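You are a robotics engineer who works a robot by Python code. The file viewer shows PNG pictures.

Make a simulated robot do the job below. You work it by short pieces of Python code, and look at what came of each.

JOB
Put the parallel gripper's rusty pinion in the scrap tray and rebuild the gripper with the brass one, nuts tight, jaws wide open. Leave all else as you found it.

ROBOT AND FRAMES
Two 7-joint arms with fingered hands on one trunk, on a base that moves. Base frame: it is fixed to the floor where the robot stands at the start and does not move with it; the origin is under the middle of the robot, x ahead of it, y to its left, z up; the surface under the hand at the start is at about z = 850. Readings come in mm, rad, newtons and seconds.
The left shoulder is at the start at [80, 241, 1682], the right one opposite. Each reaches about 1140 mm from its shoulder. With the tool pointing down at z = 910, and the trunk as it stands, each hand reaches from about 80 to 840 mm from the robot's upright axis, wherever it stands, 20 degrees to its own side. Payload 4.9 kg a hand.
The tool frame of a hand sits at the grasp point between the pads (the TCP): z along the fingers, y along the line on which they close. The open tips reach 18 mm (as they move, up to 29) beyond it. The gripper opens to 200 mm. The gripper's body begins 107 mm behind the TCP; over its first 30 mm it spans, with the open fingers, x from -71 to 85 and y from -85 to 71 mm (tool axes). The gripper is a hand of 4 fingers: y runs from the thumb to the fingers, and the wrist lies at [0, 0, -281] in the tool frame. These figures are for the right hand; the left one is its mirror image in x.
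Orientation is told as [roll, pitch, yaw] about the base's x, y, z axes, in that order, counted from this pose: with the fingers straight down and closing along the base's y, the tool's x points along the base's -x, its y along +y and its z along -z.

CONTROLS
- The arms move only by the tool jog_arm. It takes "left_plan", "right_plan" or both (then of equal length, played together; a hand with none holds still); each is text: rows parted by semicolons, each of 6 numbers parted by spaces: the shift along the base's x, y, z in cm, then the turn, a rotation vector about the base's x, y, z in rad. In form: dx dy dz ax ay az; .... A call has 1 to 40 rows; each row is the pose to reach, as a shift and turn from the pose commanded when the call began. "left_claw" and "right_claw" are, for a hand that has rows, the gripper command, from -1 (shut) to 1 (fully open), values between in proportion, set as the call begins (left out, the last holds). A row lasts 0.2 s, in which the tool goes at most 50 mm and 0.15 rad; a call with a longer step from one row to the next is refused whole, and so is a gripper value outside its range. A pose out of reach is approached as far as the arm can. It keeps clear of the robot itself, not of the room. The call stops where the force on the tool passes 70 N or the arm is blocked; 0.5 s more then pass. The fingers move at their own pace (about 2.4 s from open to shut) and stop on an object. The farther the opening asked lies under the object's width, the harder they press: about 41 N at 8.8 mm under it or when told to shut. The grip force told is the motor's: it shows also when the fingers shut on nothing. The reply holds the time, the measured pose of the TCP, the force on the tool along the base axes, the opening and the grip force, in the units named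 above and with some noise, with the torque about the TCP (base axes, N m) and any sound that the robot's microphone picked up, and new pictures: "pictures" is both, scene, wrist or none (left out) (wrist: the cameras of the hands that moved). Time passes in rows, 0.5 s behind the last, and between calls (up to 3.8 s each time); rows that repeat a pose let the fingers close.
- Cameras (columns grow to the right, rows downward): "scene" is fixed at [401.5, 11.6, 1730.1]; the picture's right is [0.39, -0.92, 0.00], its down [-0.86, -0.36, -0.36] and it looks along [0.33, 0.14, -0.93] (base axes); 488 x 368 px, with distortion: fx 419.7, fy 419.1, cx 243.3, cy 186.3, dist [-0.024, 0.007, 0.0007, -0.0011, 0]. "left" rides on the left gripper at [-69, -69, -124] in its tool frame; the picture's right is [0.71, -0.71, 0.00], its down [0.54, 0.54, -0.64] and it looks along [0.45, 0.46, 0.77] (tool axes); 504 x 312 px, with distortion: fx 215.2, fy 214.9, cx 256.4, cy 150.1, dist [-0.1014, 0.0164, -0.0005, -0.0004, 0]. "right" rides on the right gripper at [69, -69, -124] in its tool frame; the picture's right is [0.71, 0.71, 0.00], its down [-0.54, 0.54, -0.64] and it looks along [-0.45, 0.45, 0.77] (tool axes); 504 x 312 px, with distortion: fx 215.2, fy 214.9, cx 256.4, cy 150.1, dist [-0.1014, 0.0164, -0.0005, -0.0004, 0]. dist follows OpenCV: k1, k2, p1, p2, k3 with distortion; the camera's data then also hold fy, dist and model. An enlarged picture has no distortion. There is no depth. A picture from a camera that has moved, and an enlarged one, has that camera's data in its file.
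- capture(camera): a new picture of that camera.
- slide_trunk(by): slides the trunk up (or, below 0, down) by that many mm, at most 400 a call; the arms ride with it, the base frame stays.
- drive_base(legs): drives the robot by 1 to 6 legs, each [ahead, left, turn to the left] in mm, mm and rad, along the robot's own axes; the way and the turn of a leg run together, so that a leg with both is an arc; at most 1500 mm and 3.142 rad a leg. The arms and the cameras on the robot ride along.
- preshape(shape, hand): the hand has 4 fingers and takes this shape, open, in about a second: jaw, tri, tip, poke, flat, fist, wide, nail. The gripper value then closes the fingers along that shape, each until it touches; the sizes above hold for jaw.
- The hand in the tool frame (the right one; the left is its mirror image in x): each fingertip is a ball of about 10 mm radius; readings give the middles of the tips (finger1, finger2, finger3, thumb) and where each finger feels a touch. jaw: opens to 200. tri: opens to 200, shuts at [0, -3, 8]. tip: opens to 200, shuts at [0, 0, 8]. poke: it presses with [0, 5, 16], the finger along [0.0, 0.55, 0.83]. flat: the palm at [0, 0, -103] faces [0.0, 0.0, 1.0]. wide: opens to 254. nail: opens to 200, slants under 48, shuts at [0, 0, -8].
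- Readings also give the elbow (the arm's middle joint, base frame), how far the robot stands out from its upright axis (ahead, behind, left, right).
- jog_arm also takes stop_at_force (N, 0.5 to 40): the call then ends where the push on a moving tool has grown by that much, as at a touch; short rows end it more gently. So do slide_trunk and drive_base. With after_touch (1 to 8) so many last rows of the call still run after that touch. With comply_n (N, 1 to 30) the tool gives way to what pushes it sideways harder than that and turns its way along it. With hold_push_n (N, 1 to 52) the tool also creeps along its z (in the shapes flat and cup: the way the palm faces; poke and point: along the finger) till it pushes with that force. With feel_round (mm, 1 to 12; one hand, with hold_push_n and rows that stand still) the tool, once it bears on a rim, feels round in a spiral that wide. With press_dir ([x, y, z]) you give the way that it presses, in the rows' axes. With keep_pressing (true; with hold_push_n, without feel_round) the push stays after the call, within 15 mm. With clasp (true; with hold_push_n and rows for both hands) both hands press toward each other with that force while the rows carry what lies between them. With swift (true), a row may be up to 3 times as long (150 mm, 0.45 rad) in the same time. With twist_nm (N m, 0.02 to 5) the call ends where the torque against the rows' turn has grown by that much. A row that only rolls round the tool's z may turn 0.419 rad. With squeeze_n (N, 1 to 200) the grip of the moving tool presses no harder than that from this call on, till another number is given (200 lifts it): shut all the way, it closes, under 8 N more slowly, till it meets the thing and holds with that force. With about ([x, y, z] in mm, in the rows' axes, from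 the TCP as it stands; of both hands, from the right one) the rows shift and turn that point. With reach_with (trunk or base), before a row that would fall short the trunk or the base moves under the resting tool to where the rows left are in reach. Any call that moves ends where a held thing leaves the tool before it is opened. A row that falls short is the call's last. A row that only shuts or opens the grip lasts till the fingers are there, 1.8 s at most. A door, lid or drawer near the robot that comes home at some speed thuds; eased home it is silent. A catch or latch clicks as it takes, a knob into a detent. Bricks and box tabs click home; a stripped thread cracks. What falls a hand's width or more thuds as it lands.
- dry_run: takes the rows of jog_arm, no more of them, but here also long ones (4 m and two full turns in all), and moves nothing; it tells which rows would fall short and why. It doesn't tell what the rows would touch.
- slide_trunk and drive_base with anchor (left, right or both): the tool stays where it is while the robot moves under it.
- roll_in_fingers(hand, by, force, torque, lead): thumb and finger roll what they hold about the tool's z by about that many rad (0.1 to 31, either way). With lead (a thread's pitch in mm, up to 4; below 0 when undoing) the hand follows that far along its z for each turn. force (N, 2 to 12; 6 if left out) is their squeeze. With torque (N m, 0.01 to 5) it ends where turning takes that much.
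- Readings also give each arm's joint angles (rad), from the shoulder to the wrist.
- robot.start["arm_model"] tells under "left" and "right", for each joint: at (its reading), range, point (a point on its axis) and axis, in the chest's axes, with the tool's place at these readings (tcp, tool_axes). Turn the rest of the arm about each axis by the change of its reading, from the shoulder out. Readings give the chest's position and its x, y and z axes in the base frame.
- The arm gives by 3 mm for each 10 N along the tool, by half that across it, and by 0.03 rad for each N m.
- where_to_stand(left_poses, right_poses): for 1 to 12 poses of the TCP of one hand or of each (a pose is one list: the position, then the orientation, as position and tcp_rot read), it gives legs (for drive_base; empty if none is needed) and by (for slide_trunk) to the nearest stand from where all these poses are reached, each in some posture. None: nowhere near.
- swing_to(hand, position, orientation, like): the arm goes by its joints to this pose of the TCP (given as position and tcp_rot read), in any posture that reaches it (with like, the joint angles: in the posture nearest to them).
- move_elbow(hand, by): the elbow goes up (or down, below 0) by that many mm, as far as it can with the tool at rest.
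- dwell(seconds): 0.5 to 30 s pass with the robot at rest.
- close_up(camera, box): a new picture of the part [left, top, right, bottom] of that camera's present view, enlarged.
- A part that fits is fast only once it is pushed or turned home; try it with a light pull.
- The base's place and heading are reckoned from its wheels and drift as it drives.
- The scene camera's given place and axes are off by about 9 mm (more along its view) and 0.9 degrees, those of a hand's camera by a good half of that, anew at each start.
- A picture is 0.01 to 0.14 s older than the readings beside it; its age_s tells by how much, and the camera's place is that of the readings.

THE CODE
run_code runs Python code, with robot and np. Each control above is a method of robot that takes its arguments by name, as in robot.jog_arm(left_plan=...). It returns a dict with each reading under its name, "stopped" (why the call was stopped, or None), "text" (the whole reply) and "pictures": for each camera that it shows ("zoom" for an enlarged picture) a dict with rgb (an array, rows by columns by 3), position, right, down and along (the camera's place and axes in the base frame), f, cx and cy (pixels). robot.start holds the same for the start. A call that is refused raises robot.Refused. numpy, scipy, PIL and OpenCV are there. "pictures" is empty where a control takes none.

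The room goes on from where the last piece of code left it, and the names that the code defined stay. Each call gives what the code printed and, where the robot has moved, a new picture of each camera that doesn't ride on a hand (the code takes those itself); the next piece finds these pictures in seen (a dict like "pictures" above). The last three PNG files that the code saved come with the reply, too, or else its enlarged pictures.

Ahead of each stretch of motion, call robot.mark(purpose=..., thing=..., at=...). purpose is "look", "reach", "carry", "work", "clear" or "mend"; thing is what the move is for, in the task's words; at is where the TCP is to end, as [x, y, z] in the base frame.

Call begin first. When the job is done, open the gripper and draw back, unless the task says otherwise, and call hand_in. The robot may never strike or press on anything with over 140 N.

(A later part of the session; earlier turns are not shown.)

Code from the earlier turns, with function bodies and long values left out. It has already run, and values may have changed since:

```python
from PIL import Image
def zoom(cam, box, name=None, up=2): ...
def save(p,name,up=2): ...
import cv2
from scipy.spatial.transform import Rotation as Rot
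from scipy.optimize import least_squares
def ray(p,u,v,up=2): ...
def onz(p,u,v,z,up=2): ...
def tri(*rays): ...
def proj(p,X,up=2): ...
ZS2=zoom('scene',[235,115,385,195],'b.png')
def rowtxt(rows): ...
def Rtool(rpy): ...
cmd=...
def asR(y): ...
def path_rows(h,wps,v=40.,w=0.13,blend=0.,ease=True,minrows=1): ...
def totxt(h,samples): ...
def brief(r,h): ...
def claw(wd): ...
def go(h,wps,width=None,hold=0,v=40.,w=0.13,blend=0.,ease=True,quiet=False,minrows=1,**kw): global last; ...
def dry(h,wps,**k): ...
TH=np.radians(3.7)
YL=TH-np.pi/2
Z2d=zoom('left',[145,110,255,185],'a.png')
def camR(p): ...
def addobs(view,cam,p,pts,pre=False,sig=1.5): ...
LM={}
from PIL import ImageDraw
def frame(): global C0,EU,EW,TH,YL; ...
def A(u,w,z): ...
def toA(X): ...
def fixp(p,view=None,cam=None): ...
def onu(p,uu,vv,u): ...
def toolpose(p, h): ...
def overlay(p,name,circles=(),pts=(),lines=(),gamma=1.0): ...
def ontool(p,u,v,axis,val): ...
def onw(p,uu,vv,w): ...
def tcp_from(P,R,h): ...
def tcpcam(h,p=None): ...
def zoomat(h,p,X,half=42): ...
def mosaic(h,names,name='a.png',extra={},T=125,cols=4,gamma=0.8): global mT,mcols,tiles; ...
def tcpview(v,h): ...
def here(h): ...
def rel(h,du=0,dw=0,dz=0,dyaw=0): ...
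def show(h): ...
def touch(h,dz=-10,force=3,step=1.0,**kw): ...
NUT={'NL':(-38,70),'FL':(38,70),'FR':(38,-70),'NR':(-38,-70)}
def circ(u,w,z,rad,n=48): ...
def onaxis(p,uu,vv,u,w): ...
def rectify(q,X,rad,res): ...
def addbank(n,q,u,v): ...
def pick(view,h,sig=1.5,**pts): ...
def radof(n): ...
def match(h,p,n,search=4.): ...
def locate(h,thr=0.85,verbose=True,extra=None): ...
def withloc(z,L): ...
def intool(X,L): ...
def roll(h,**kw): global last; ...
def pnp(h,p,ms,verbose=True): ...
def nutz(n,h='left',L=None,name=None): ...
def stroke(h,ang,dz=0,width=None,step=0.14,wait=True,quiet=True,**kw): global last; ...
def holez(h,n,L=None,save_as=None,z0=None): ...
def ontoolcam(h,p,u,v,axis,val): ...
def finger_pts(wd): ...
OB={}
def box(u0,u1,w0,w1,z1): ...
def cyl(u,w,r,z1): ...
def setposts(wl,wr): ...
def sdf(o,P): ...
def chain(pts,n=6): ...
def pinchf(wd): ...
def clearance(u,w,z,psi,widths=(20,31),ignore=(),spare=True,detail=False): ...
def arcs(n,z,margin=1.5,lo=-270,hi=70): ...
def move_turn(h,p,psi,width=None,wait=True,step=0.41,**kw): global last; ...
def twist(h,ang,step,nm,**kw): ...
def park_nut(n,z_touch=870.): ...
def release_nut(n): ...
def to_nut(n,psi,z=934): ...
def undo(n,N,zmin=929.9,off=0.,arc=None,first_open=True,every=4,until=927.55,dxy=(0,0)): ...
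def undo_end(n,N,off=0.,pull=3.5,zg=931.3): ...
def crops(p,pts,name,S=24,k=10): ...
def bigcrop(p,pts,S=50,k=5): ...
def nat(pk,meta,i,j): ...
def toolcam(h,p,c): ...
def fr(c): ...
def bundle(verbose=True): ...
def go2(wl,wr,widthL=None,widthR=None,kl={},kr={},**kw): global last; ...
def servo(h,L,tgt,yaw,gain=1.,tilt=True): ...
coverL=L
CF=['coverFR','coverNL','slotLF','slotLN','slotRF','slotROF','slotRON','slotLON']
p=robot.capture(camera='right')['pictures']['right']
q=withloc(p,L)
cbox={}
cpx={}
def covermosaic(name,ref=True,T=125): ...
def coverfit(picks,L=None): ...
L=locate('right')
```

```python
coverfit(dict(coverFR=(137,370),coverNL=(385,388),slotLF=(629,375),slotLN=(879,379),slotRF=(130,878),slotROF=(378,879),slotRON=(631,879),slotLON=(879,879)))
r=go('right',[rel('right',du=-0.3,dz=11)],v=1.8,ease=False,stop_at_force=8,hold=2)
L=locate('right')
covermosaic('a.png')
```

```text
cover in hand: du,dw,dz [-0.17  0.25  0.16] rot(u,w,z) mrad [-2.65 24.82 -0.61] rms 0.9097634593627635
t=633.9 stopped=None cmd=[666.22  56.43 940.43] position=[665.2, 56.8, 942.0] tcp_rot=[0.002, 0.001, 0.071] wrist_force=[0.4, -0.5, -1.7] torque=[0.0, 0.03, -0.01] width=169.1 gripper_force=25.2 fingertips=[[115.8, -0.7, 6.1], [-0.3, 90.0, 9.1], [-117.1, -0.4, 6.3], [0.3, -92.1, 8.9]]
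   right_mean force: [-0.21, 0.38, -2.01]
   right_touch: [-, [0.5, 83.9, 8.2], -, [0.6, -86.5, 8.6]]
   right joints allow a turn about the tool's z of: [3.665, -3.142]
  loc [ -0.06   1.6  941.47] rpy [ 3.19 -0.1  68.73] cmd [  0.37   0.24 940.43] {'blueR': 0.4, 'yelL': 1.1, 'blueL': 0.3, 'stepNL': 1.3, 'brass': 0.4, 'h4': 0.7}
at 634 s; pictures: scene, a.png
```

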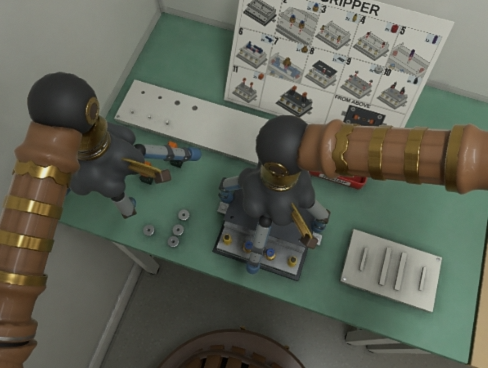

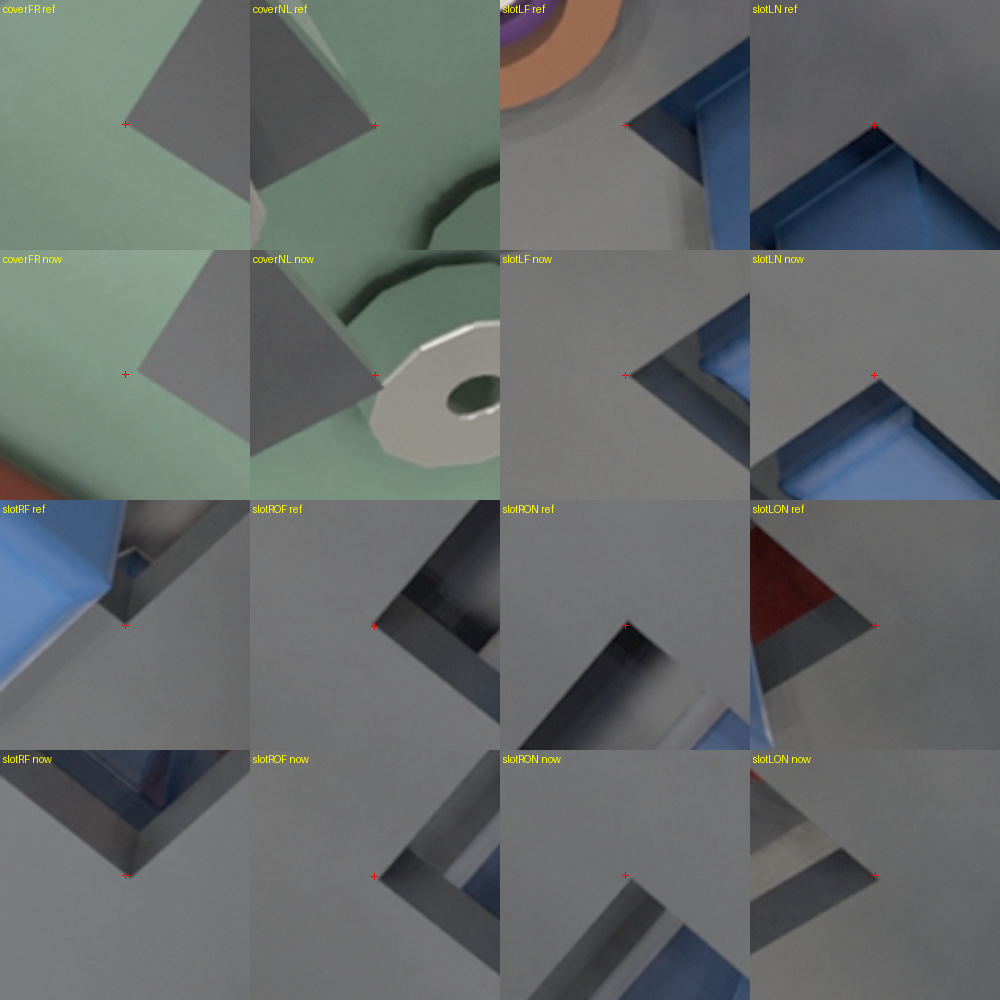

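```python
coverOut=here('right');coverOutL=L
robot.mark(purpose='carry', thing="cover", at=list(A(-17,-280,902)))
R_=cmd['right']['R']
r=go('right',[rel('right',dz=9)],v=3,ease=False,stop_at_force=8,quiet=True)
p=cmd['right']['p']
wr=[(np.r_[p[:2],985],R_),(A(-17,-280,985),R_),(A(-17,-280,902),R_)]
print(dry('right',wr,blend=18,v=22))
r=go('right',wr,blend=18,v=22)
covermosaic('b.png')
ZI=zoom('scene',[228,180,318,248],'a.png')
```

```text
every row is in reach
t=640.1 stopped=None cmd=[ 667.27 -224.35  902.  ] position=[665.6, -223.4, 904.5] tcp_rot=[-0.001, 0.002, 0.074] wrist_force=[-0.6, -0.7, -2.8] torque=[0.02, -0.01, 0.02] width=169.1 gripper_force=25.4 fingertips=[[115.8, -0.7, 6.1], [-0.5, 89.5, 8.6], [-115.9, -0.2, 6.0], [0.3, -92.1, 8.9]]
   right_touch: [-, [-1.0, 84.3, 8.7], -, [0.1, -86.3, 9.4]]
   right joints allow a turn about the tool's z of: [4.189, -2.967]
at 640 s; pictures: scene, b.png, a.png
```

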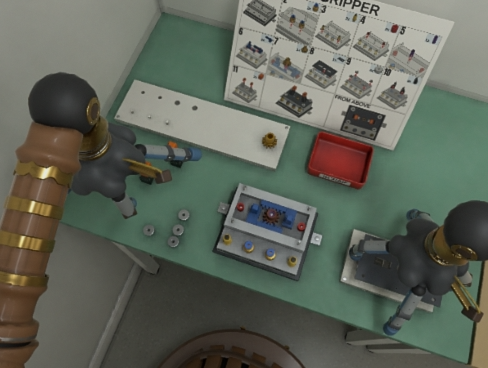

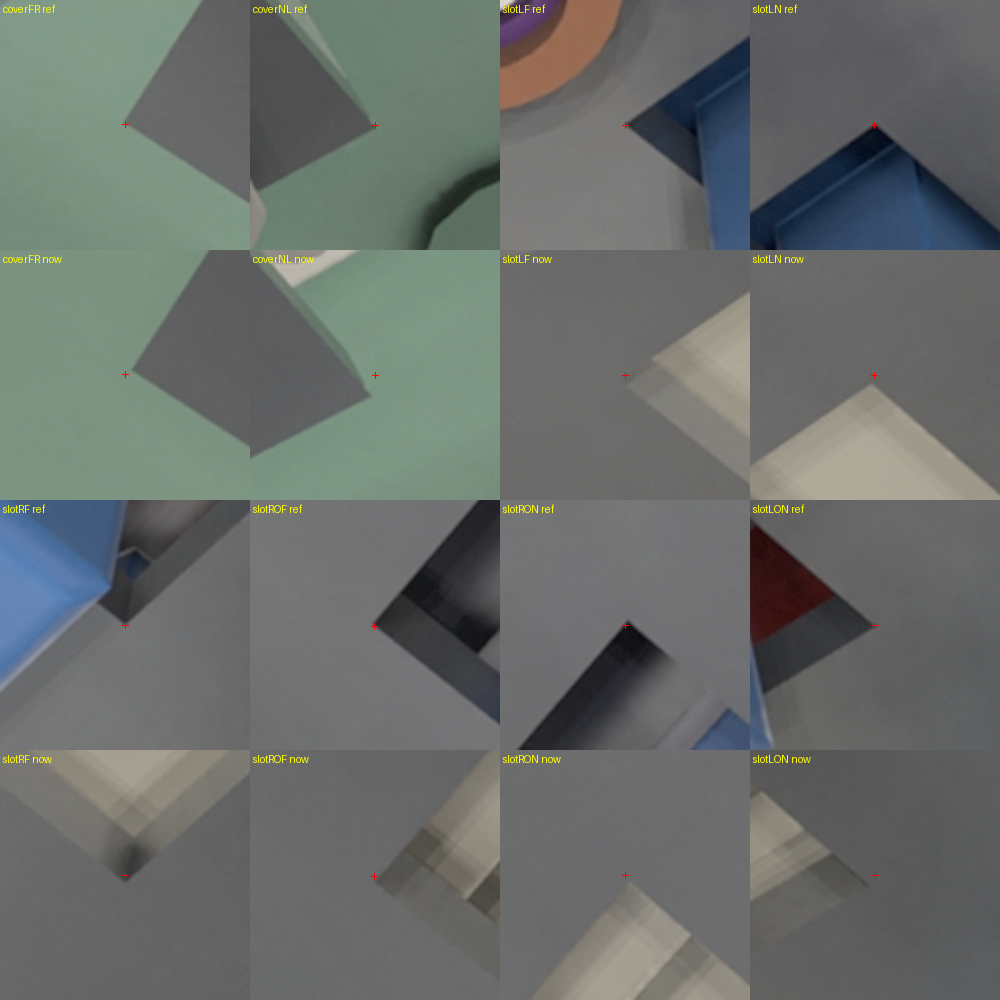

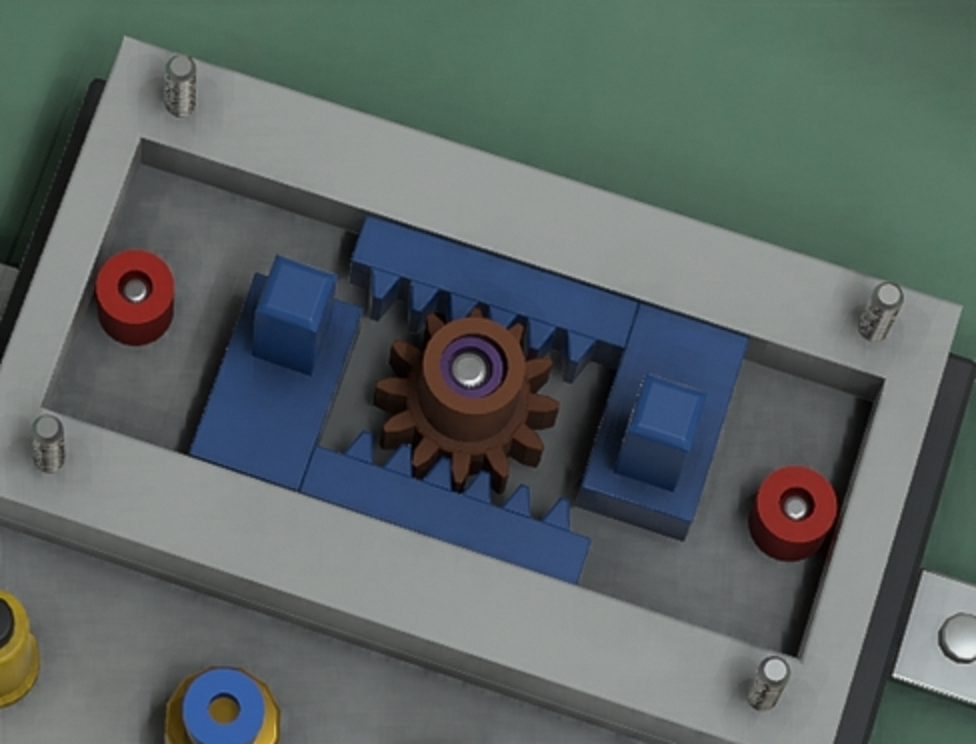

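```python
robot.mark(purpose='reach', thing="rusty pinion", at=list(A(0,0,927)))
Y0=YL+0.5
wp=[(A(0,0,1000),Y0),(A(0,0,945),Y0)]
print(dry('left',wp,blend=35))
r=go('left',wp,blend=35,width=32)
skip=set(CF)|{'coverFL','coverNR','slotRN','slotLOF'}
L=locate('left')
p=mosaic('left',['nutFL','nutNL','nutFR','nutNR','hub','blueL','blueR','yelL','yelR','brass','bNR','h4'],name='c.png');save(p,'a.png')
zi=zoom('left',[185,65,325,170],'b.png')
```

```text
every row is in reach
t=643.5 stopped=None cmd=[665.86  56.17 945.  ] position=[665.8, 56.0, 944.8] tcp_rot=[0.0, -0.006, -1.005] wrist_force=[0.6, -0.2, -0.4] torque=[-0.02, -0.01, 0.01] width=32.2 gripper_force=0.0 fingertips=[[-146.7, -0.7, -13.1], [0.1, 25.8, 7.5], [145.9, -0.2, -12.9], [0.2, -25.8, 8.8]]
   left joints allow a turn about the tool's z of: [3.84, -2.094]
  loc [  0.08  -0.4  944.41] rpy [    1.04    -6.24 -1005.03] cmd [  0.   0. 945.] {'nutFL': 1.2, 'hub': 0.8, 'blueR': 0.8, 'nutFR': 0.4, 'brass': 0.3, 'bNR': 0.5}
at 644 s; pictures: scene, c.png, a.png, b.png
```

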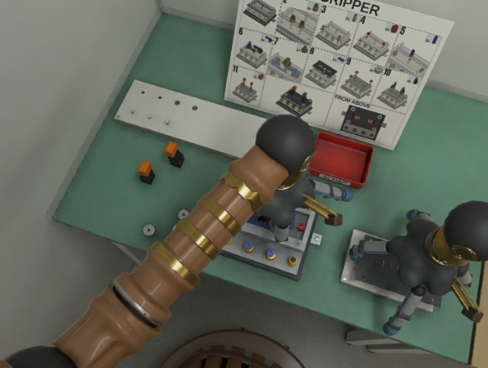

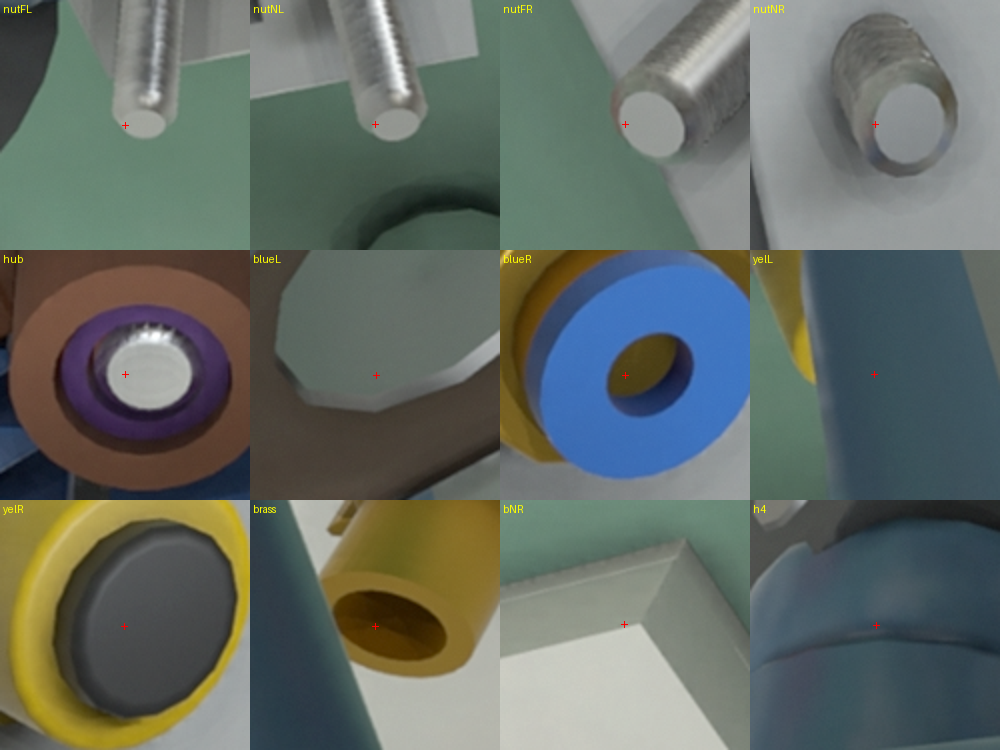

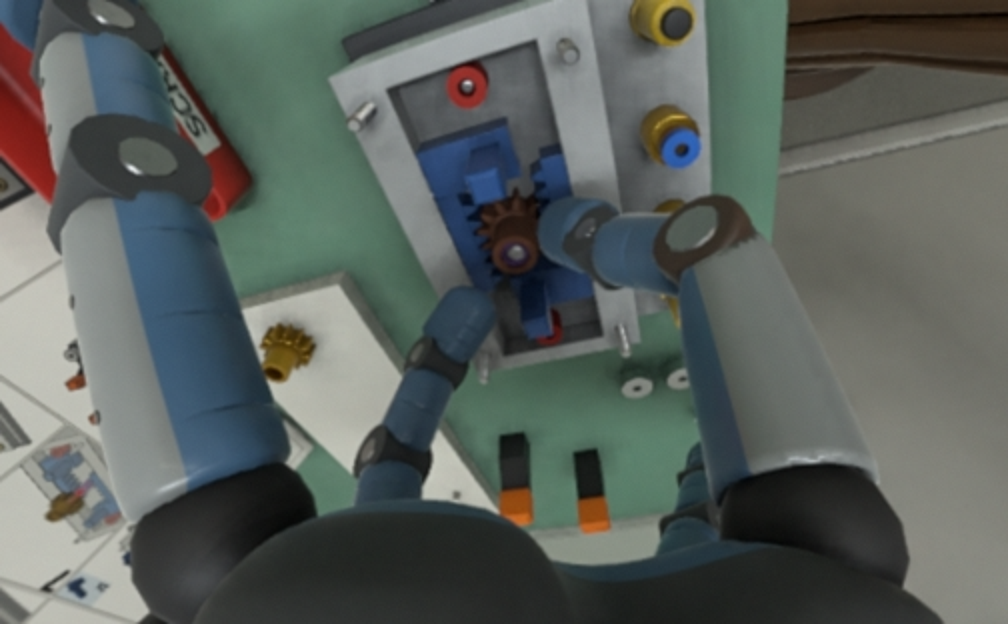

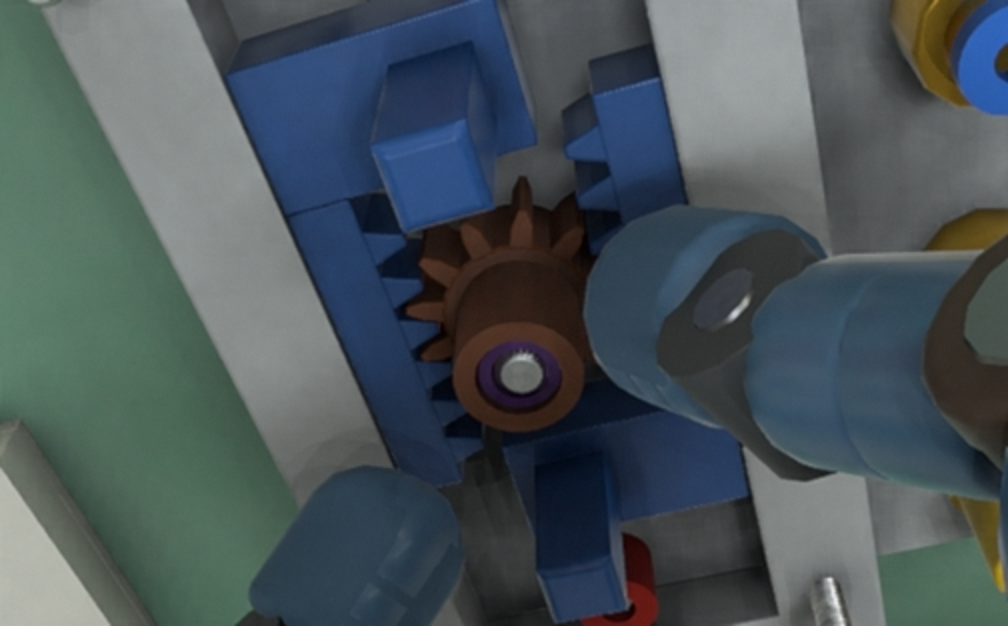

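```python
pick('L13','left',nutFL=(146,124),nutNL=(396,125),nutFR=(653,124),nutNR=(907,123),hub=(150,376),blueR=(650,375),yelR=(154,627),brass=(389,625),bNR=(641,624))
bundle();frame()
s=fixp(ZI,'S');q=fixp(zi,'L13')
for n,a,b in (('bar end',(591,540),(593,94)),('blk outer far',(748,338),(228,76)),('blk inner near',(581,488),(536,146)),('tooth near6',(563,497),(566,151)),('tooth far1',(572,364),(406,241)),('hubtop',(475,367),(519,376)),('gear tooth',(558,409),(520,203))):
    X,e=tri(ray(s,*a),ray(q,*b));print(n,toA(X),e)
print('near teeth',[toA(onz(s,*v,905))[:2] for v in ((366,431),(406,445),(485,472),(524,485),(563,497))])
print('far teeth',[toA(onz(s,*v,905))[:2] for v in ((377,294),(415,308),(532,349),(572,364))])
print('left block',[toA(onz(s,*v,905))[:2] for v in ((256,275),(364,310),(190,454),(300,490))])
print('right block',[toA(onz(s,*v,905))[:2] for v in ((748,338),(693,522),(581,488),(638,303))])
print('bumpers',[toA(onz(s,*v,905))[:2] for v in ((135,285),(97,287),(173,285),(797,502),(757,502),(838,502))])
print('pocket',[toA(onz(s,*v,906.1))[:2] for v in ((141,137),(885,379),(800,660),(42,406))])
for zz in (922,922.5): print('hub',zz,[toA(onz(q,*v,zz))[:2] for v in ((453,376),(585,376),(519,321),(519,432))])
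zh=zoom('left',[235,105,282,146],'a.png');qh=fixp(zh,'L13')
```

```text
rms 0.54 {'scene': array([ 0.37, -3.88,  0.81,  1.68,  5.34, -0.26]), 'left': array([-0.66,  0.25, -6.71,  4.48, -1.73, -1.07]), 'right': array([-0.72,  4.06,  1.9 , -2.26,  1.02, -0.98])} pre [-1.13  0.24  0.9 ]
{'L12': array([-0.2 ,  0.97,  0.38,  1.78,  0.46,  1.95]), 'L13': array([ 1.54, -0.34, -0.04,  0.25, -0.34,  0.15])}
bad []
bar end [-19.29 -31.37 903.39] [0.01, 0.01]
blk outer far [ 28.34 -48.04 904.1 ] [0.11, 0.11]
blk inner near [ -9.93 -26.47 903.45] [0.3, 0.3]
tooth near6 [-13.24 -24.06 903.1 ] [0.35, 0.35]
tooth far1 [ 12.77 -17.71 904.03] [0.27, 0.27]
hubtop [  0.12  -1.   921.8 ] [0.03, 0.03]
gear tooth [ -2.31 -19.32 909.23] [3.77, 3.77]
near teeth [array([-13.32,  15.2 ]), array([-13.46,   7.19]), array([-13.63,  -8.54]), array([-13.65, -16.26]), array([-13.48, -23.91])]
far teeth [array([13.36, 21.69]), array([13.06, 13.95]), array([12.53, -9.67]), array([ 12.16, -17.77])]
left block [array([ 9.41, 44.83]), array([ 9.48, 23.05]), array([-28.51,  45.23]), array([-28.4 ,  23.36])]
right block [array([ 28.14, -48.01]), array([-10.13, -48.46]), array([-10.69, -26.6 ]), array([ 28.  , -26.11])]
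bumpers [array([-0.1, 66.1]), array([-2.87, 72.85]), array([ 2.28, 59.22]), array([  0.01, -65.87]), array([ -2.45, -58.75]), array([  2.54, -73.18])]
pocket [array([28.5, 74.8]), array([ 28.42, -74.91]), array([-29.37, -74.79]), array([-29.05,  74.7 ])]
hub 922 [array([ 9.32, -3.77]), array([-9.1 ,  1.53]), array([-2.45, -9.97]), array([2.9 , 8.52])]
hub 922.5 [array([ 9.2 , -4.08]), array([-9.16,  1.2 ]), array([ -2.54, -10.26]), array([2.79, 8.17])]
at 644 s; pictures: a.png
```

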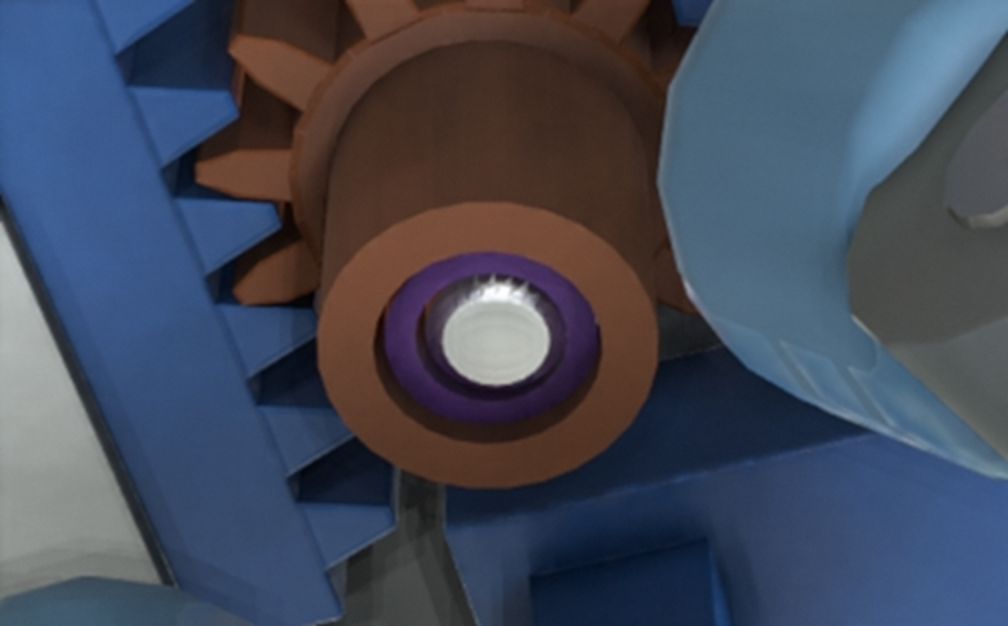

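```python
OB['body']=box(-48,48,-85,85,904.2)
for n in NUT: OB.pop('nut'+n,None);OB['stud'+n]=cyl(*NUT[n],3,925.2)
for k,ang in enumerate((28.6,15,0,-15,-25,-35)):
    wl=34+min(13.5,(28.6-ang)*np.pi/180*15);setposts(wl,-max(37.3,wl))
    print(ang,clearance(0,-0.5,925.3,np.radians(ang-90),widths=(16,32) if k==0 else (16,),ignore=('hub',),detail=True))
P,R=tcpview('L13','left');print(toA(P))
r=go('left',[(cmd['left']['p']+(A(0,-0.5,925.5)-P),cmd['left']['R'])],v=7,width=30)
L=locate('left')
r=go('left',[here('left')],width=0,squeeze_n=15)
L=locate('left')
zh=zoom('left',[205,95,305,175],'a.png')
```

```text
28.6 (np.float64(2.3999999999999098), 'body')
15 (np.float64(2.3999999999999098), 'body')
0 (np.float64(2.3999999999999098), 'body')
-15 (np.float64(2.3999999999999098), 'body')
-25 (np.float64(2.3999999999999098), 'body')
-35 (np.float64(2.3999999999999098), 'body')
[  0.13  -0.49 944.41]
t=644.9 stopped=None cmd=[665.73  56.15 926.09] position=[665.2, 56.3, 924.3] tcp_rot=[0.0, -0.006, -1.005] wrist_force=[0.0, 0.0, 0.3] torque=[0.02, 0.01, 0.0] width=29.2 gripper_force=0.1 fingertips=[[-144.2, 0.8, -10.9], [0.5, 24.1, 8.3], [145.9, -0.2, -12.9], [1.1, -25.0, 7.8]]
   left joints allow a turn about the tool's z of: [3.84, -2.094]
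  loc [  0.27  -0.58 925.17] rpy [    0.83    -4.37 -1005.05] cmd [ -0.06  -0.07 926.09] {'nutFL': 0.6, 'nutNL': 0.5, 'hub': 0.4, 'blueR': 0.2, 'nutFR': 0.3, 'bNR': 0.2, 'nutNR': 0.7, 'yelR': 0.3}
t=646.4 stopped=None cmd=[665.73  56.15 926.09] position=[664.9, 56.4, 924.1] tcp_rot=[0.0, -0.006, -1.005] wrist_force=[-0.9, 0.0, 0.0] torque=[0.01, -0.01, 0.02] width=14.6 gripper_force=15.5 fingertips=[[-132.3, 0.2, -1.3], [-0.3, 17.4, 6.9], [133.4, -0.3, -3.1], [0.3, -15.3, 7.7]]
   left_mean force: [-0.48, -0.01, 0.28]
   left_touch: [-, [-1.6, 9.8, 6.5], -, [0.9, -8.3, 8.4]]
   left joints allow a turn about the tool's z of: [3.84, -2.094]
  loc [  0.07  -0.49 924.91] rpy [    1.28    -4.84 -1004.95] cmd [ -0.06  -0.07 926.09] {'nutFL': 0.5, 'nutNL': 0.5, 'hub': 0.7, 'blueR': 0.2, 'nutFR': 0.3, 'bNR': 0.2, 'nutNR': 1.1, 'yelR': 0.3}
at 646 s; pictures: scene, a.png
```

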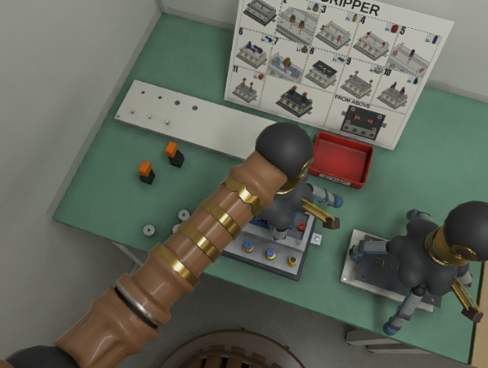

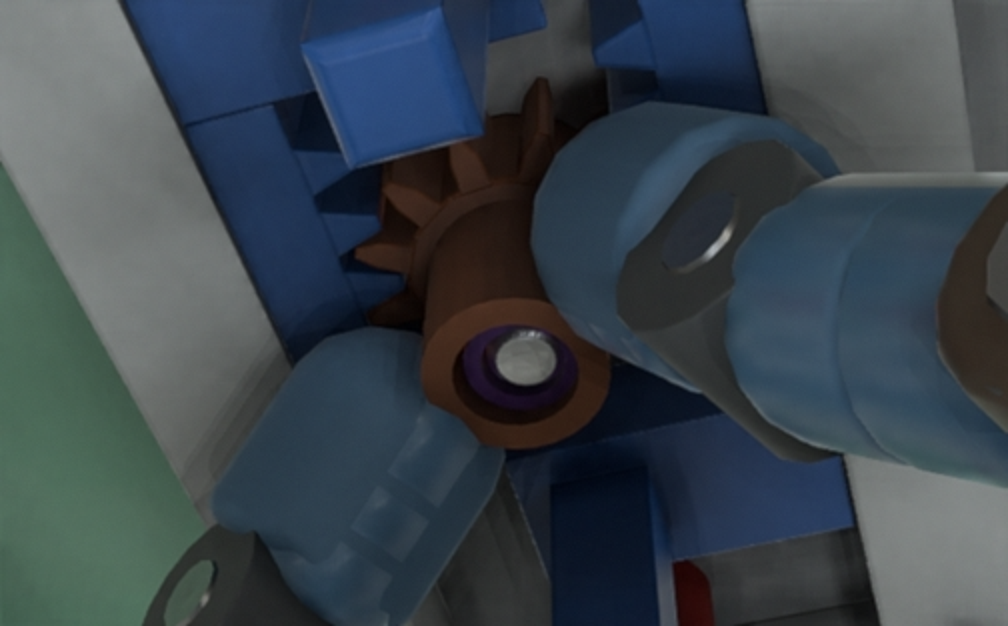

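```python
robot.mark(purpose='work', thing="rusty pinion", at=list(A(0,0,925)))
r=twist('left',-1.0,0.08,0.07)
L=locate('left')
zi=zoom('left',[165,60,345,220],'a.png');Li=L
```

```text
t=649.3 stopped=None cmd=[665.73  56.15 926.09] position=[664.9, 56.4, 924.5] tcp_rot=[-0.001, -0.007, -2.001] wrist_force=[-0.9, 0.2, 0.3] torque=[0.03, 0.03, 0.07] width=15.1 gripper_force=15.3 fingertips=[[-123.2, 0.1, 3.9], [3.3, 17.3, 6.3], [116.0, -0.2, 6.0], [0.3, -15.3, 7.7]]
   left_touch: [-, [0.7, 10.2, 6.4], -, [-0.3, -9.0, 8.1]]
   left joints allow a turn about the tool's z of: [2.793, -3.142]
  loc [ -0.17  -0.33 925.36] rpy [   -1.6     -3.07 -1999.84] cmd [ -0.06  -0.07 926.09] {'blueR': 0.3, 'yelL': 3.3, 'nutFR': 0.2, 'blueL': 0.5, 'stepNL': 0.7, 'brass': 0.4, 'bNR': 0.8}
at 649 s; pictures: scene, a.png
```

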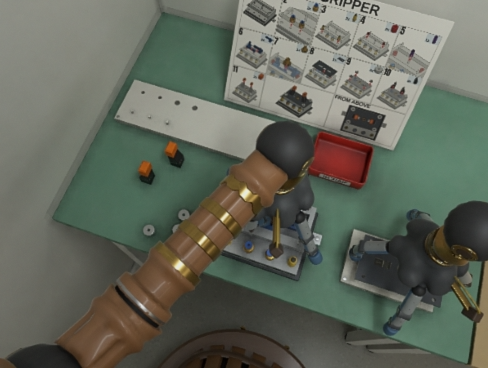

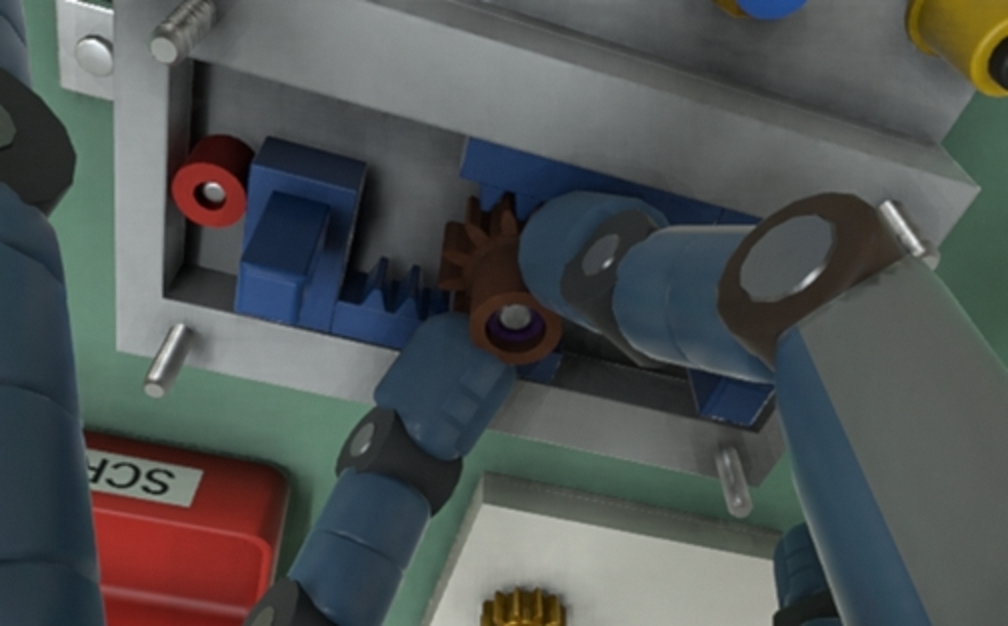

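```python
q=withloc(zi,Li)
print('near bar end (closed ref -31.4 at centre 34.1)',toA(onz(q,461,176,904)),'right block',toA(onz(q,251,165,904)),toA(onz(q,360,190,904)))
robot.mark(purpose='carry', thing="rusty pinion", at=list(A(0,0,975)))
p0,R0=here('left');R1=Rot.from_euler('z',0.11)*R0
r=go('left',[(p0,R1),(p0+[0,0,16],R1)],v=2.5,w=0.06,ease=False,stop_at_force=6)
L=locate('left')
zi=zoom('left',[165,60,345,220],'a.png')
```

```text
near bar end (closed ref -31.4 at centre 34.1) [-19.58 -17.58 904.  ] right block [ -9.69 -58.95 904.  ] [-10.47 -36.8  904.  ]
t=651.5 stopped=None cmd=[665.73  56.15 942.09] position=[666.1, 56.4, 941.7] tcp_rot=[-0.004, -0.006, -1.897] wrist_force=[-0.1, 2.7, -1.5] torque=[0.06, 0.04, 0.01] width=15.1 gripper_force=15.4 fingertips=[[-123.2, 0.1, 3.9], [-3.9, 16.3, 7.1], [117.0, 0.6, 7.6], [0.3, -15.3, 7.7]]
   left_touch: [-, [-3.9, 11.0, 6.7], -, [0.7, -7.9, 8.3]]
   left joints allow a turn about the tool's z of: [2.967, -2.967]
  loc [ -0.28  -0.35 942.08] rpy [   -2.76    -4.82 -1897.99] cmd [ -0.06  -0.07 942.09] {'blueR': 0.6, 'yelL': 2.9, 'nutFR': 0.2, 'blueL': 0.7, 'stepNL': 1.0, 'brass': 0.5, 'bNR': 0.4}
at 652 s; pictures: scene, a.png
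```

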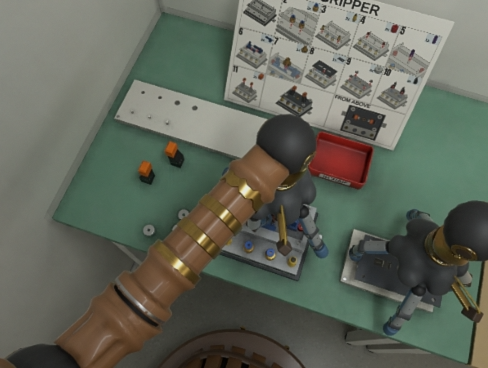

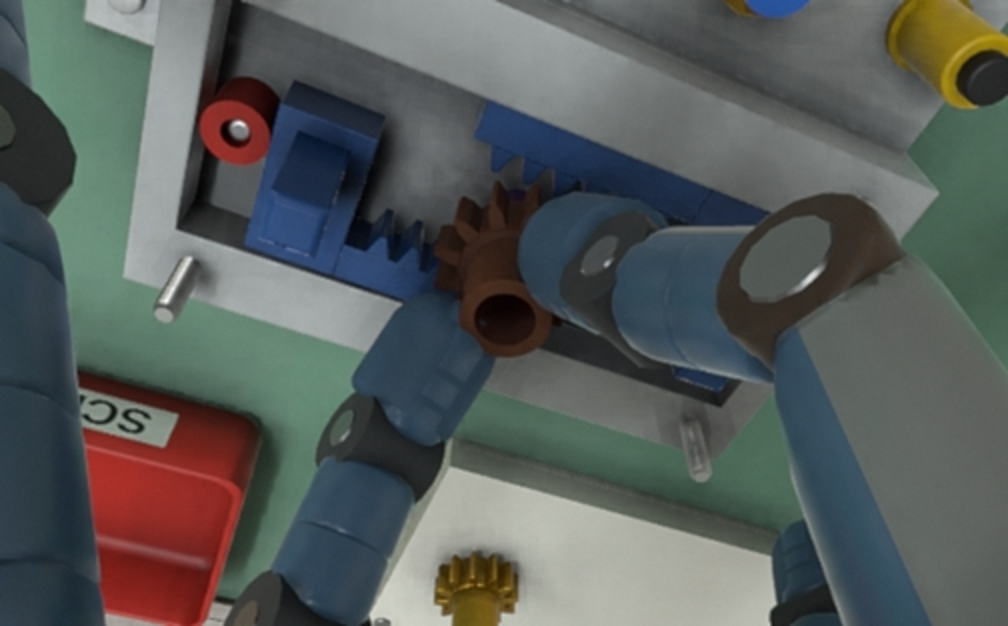

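```python
r=go('left',[rel('left',dw=1.3,dz=2),rel('left',dw=1.3,dz=22)],v=3,ease=False,stop_at_force=5)
L=locate('left')
zi=zoom('left',[185,50,325,190],'a.png')
s=fixp(ZS2,'S');print('tray',[toA(onz(s,u,v,886)) for u,v in ((553,220),(900,322),(845,562),(474,455))])
```

```text
t=653.6 stopped=None cmd=[665.65  57.45 964.09] position=[666.3, 55.9, 964.1] tcp_rot=[-0.004, -0.006, -1.897] wrist_force=[-1.1, 0.6, -1.5] torque=[0.0, -0.04, -0.01] width=14.1 gripper_force=15.3 fingertips=[[-123.2, 0.1, 3.9], [-1.5, 15.5, 8.6], [117.0, 0.6, 7.6], [0.3, -15.3, 7.7]]
   left_touch: [-, [-2.4, 10.0, 8.3], -, [-0.5, -8.9, 7.9]]
   left joints allow a turn about the tool's z of: [2.967, -2.967]
  loc [  0.23   0.28 964.42] rpy [   -3.44    -3.79 -1898.36] cmd [ -0.06   1.23 964.09] {'blueR': 0.5, 'yelL': 0.7, 'nutFR': 0.3, 'blueL': 0.5, 'stepNL': 0.8, 'brass': 0.4}
tray [array([235.35, -44.98, 886.  ]), array([ 236.19, -169.27,  886.  ]), array([ 142.18, -171.42,  886.  ]), array([139.14, -43.33, 886.  ])]
at 654 s; pictures: scene, a.png
```

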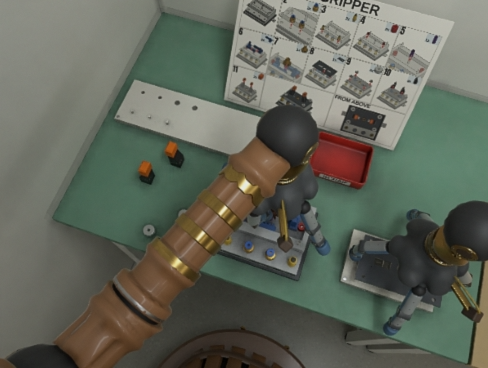

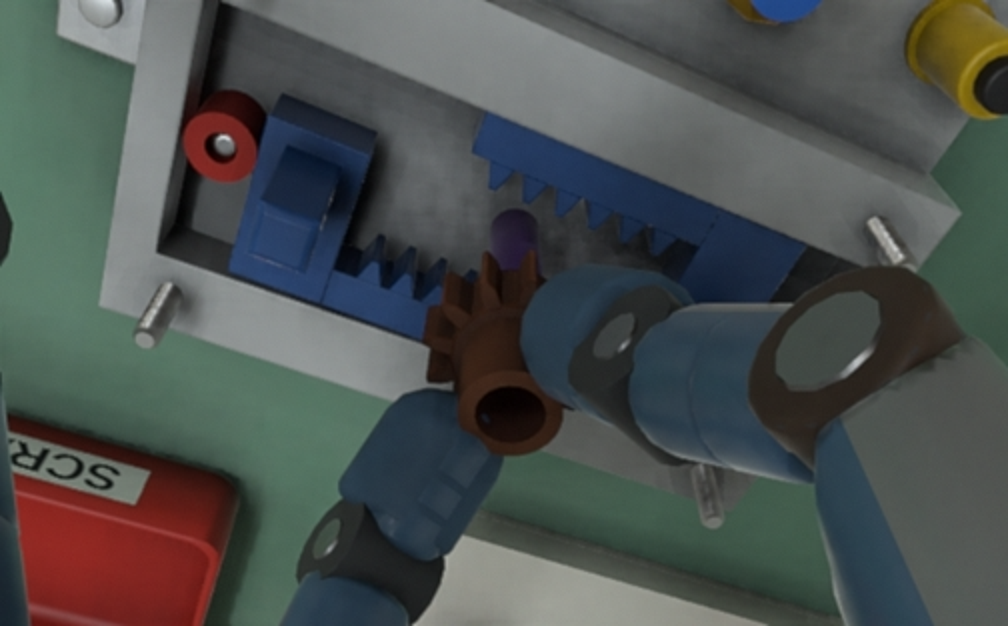

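```python
setposts(47.7,-47.7)
YT=TH-np.radians(70)
print(clearance(186,-110,890,np.radians(-70),widths=(15,32),ignore=('tray',),detail=True))
robot.mark(purpose='carry', thing="rusty pinion", at=list(A(186,-110,891)))
p,R=here('left')
wp=[(np.r_[p[:2],992],R),(A(186,-110,992),YT),(A(186,-110,898),YT)]
print(dry('left',wp,blend=22,v=28))
r=go('left',wp,blend=22,v=28)
r=touch('left',dz=-14,force=2,step=1.4)
zi=zoom('left',[165,60,345,220],'a.png')
ZI2=zoom('scene',[236,186,310,240],'b.png')
```

```text
(np.float64(15.16427936882329), 'board')
every row is in reach
t=657.0 stopped=None cmd=[858.58 -41.39 898.  ] position=[858.1, -42.8, 897.5] tcp_rot=[0.003, -0.004, -1.159] wrist_force=[-0.3, 0.1, -1.1] torque=[-0.01, 0.05, 0.01] width=14.0 gripper_force=14.9 fingertips=[[-123.2, 0.1, 3.9], [-0.2, 16.1, 8.2], [117.0, 0.6, 7.6], [0.3, -15.3, 7.7]]
   left_touch: [-, [-0.7, 10.1, 7.7], -, [1.1, -8.3, 7.8]]
   left joints allow a turn about the tool's z of: [3.84, -2.443]
t=659.2 stopped=stopped in row 9 (left hand): the force on the tool changed by as much as was asked; the commanded pose now lies on the row's line, as far along as the tool got cmd=[858.58 -41.39 884.  ] position=[859.6, -41.6, 889.5] tcp_rot=[0.003, -0.004, -1.159] wrist_force=[0.0, 0.4, -0.6] torque=[-0.01, 0.03, 0.07] width=14.1 gripper_force=14.5 fingertips=[[-123.2, 0.1, 3.9], [-0.2, 16.1, 8.2], [117.0, 0.6, 7.6], [0.3, -15.3, 7.7]]
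   left_touch: [-, [-0.3, 10.0, 7.4], -, [1.9, -8.0, 7.4]]
   left joints allow a turn about the tool's z of: [3.84, -2.443]
   stopped in row 9 (left hand): the force on the tool changed by as much as was asked; the commanded pose now lies on the row's line, as far along as the tool got
at 659 s; pictures: scene, a.png, b.png
```

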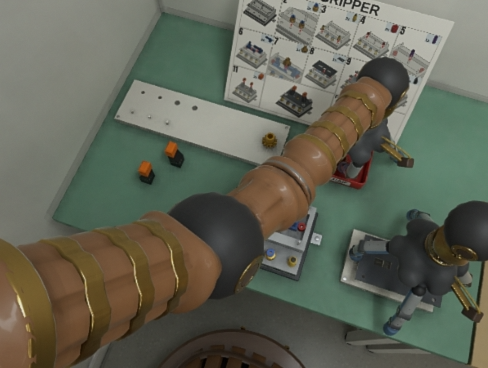

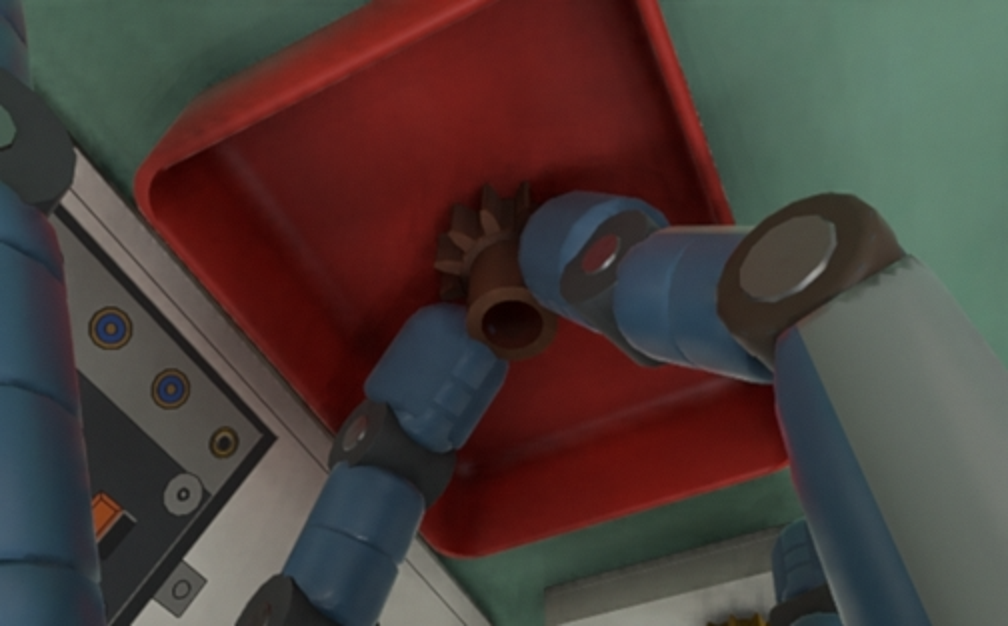

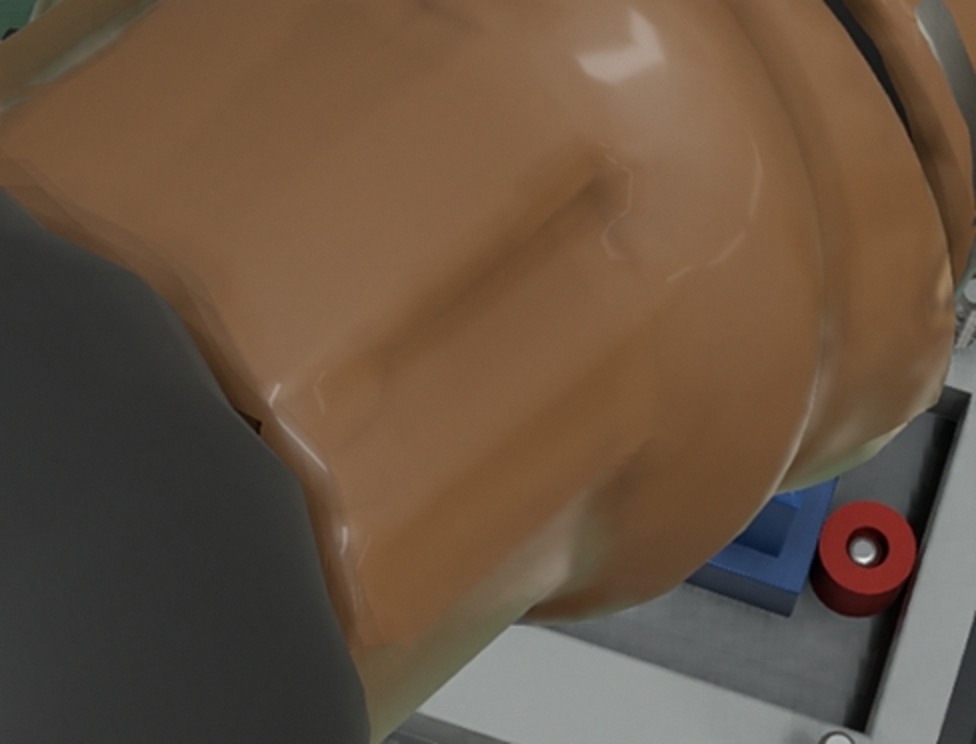

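```python
robot.mark(purpose='clear', thing="rusty pinion", at=list(A(175,-60,985)))
r=go('left',[here('left')],width=32,quiet=True)
r=go('left',[(A(186,-110,950),YT),(A(170,0,985),YT+0.2)],blend=20,v=25)
def topview(q,u,w,z,rad=25,res=0.06,gamma=0.7):
    g=np.arange(-rad,rad+1e-6,res);Wg,Ug=np.meshgrid(-g,-g)
    Pw=A(u,w,z)+Ug[...,None]*EU+Wg[...,None]*EW-q['position'];zc=Pw@q['along']
    mx=(q['f']*(Pw@q['right'])/zc+q['cx']).astype(np.float32);my=(q['f']*(Pw@q['down'])/zc+q['cy']).astype(np.float32)
    im=cv2.remap(q['rgb'],mx,my,cv2.INTER_CUBIC);return Image.fromarray((255*(im/255.)**gamma).astype(np.uint8)),len(g)//2,res
def gearview(q,u,w,z,phase,name,rad=25,res=0.06,extra=None):
    im,c,res=topview(q,u,w,z,rad,res);dr=ImageDraw.Draw(im)
    xy=lambda du,dw:(c-dw/res,c-du/res)
    for k in range(12):
        a=np.radians(phase+30*k);dr.line([xy(12*np.cos(a),12*np.sin(a)),xy(19*np.cos(a),19*np.sin(a))],fill=(0,255,255))
    dr.line([xy(17.5*np.cos(a),17.5*np.sin(a)) for a in np.linspace(0,6.2832,73)],fill=(255,0,0))
    if extra: extra(dr,xy)
    if name: im.save(name)
    return im
bu,bw,bz=toA(LM['brass']);print(bu,bw,bz)
gearview(fixp(ZS2,'S'),bu,bw,bz-18,0,'a.png');gearview(fixp(Z2d,'L2'),bu,bw,bz-18,0,'b.png')
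L=locate('left');zb=zoomat('left',withloc(robot.capture(camera='left')['pictures']['left'],L),LM['brass']-[0,0,15]);gearview(withloc(zb,L),bu,bw,bz-18,0,'c.png');
```

```text
t=663.0 stopped=None cmd=[835.43  67.33 985.  ] position=[834.5, 66.9, 985.5] tcp_rot=[0.0, -0.006, -0.953] wrist_force=[0.9, 0.3, -0.3] torque=[0.02, 0.02, -0.01] width=32.1 gripper_force=0.1 fingertips=[[-143.0, 0.2, -10.7], [-0.1, 25.9, 7.8], [145.8, -0.2, -12.8], [0.0, -25.9, 8.3]]
   left joints allow a turn about the tool's z of: [3.84, -2.967]
179.56657818107317 57.90719707116799 898.1524259085907
  loc [169.78  -0.84 984.78] rpy [   0.53   -6.4  -952.83] cmd [170.   0. 985.] {'yelL': 0.9, 'h1': 0.2, 'blueL': 1.2, 'brass': 0.8, 'bNR': 0.7, 'h4': 0.2}
at 663 s; pictures: scene, a.png, b.png, c.png
```

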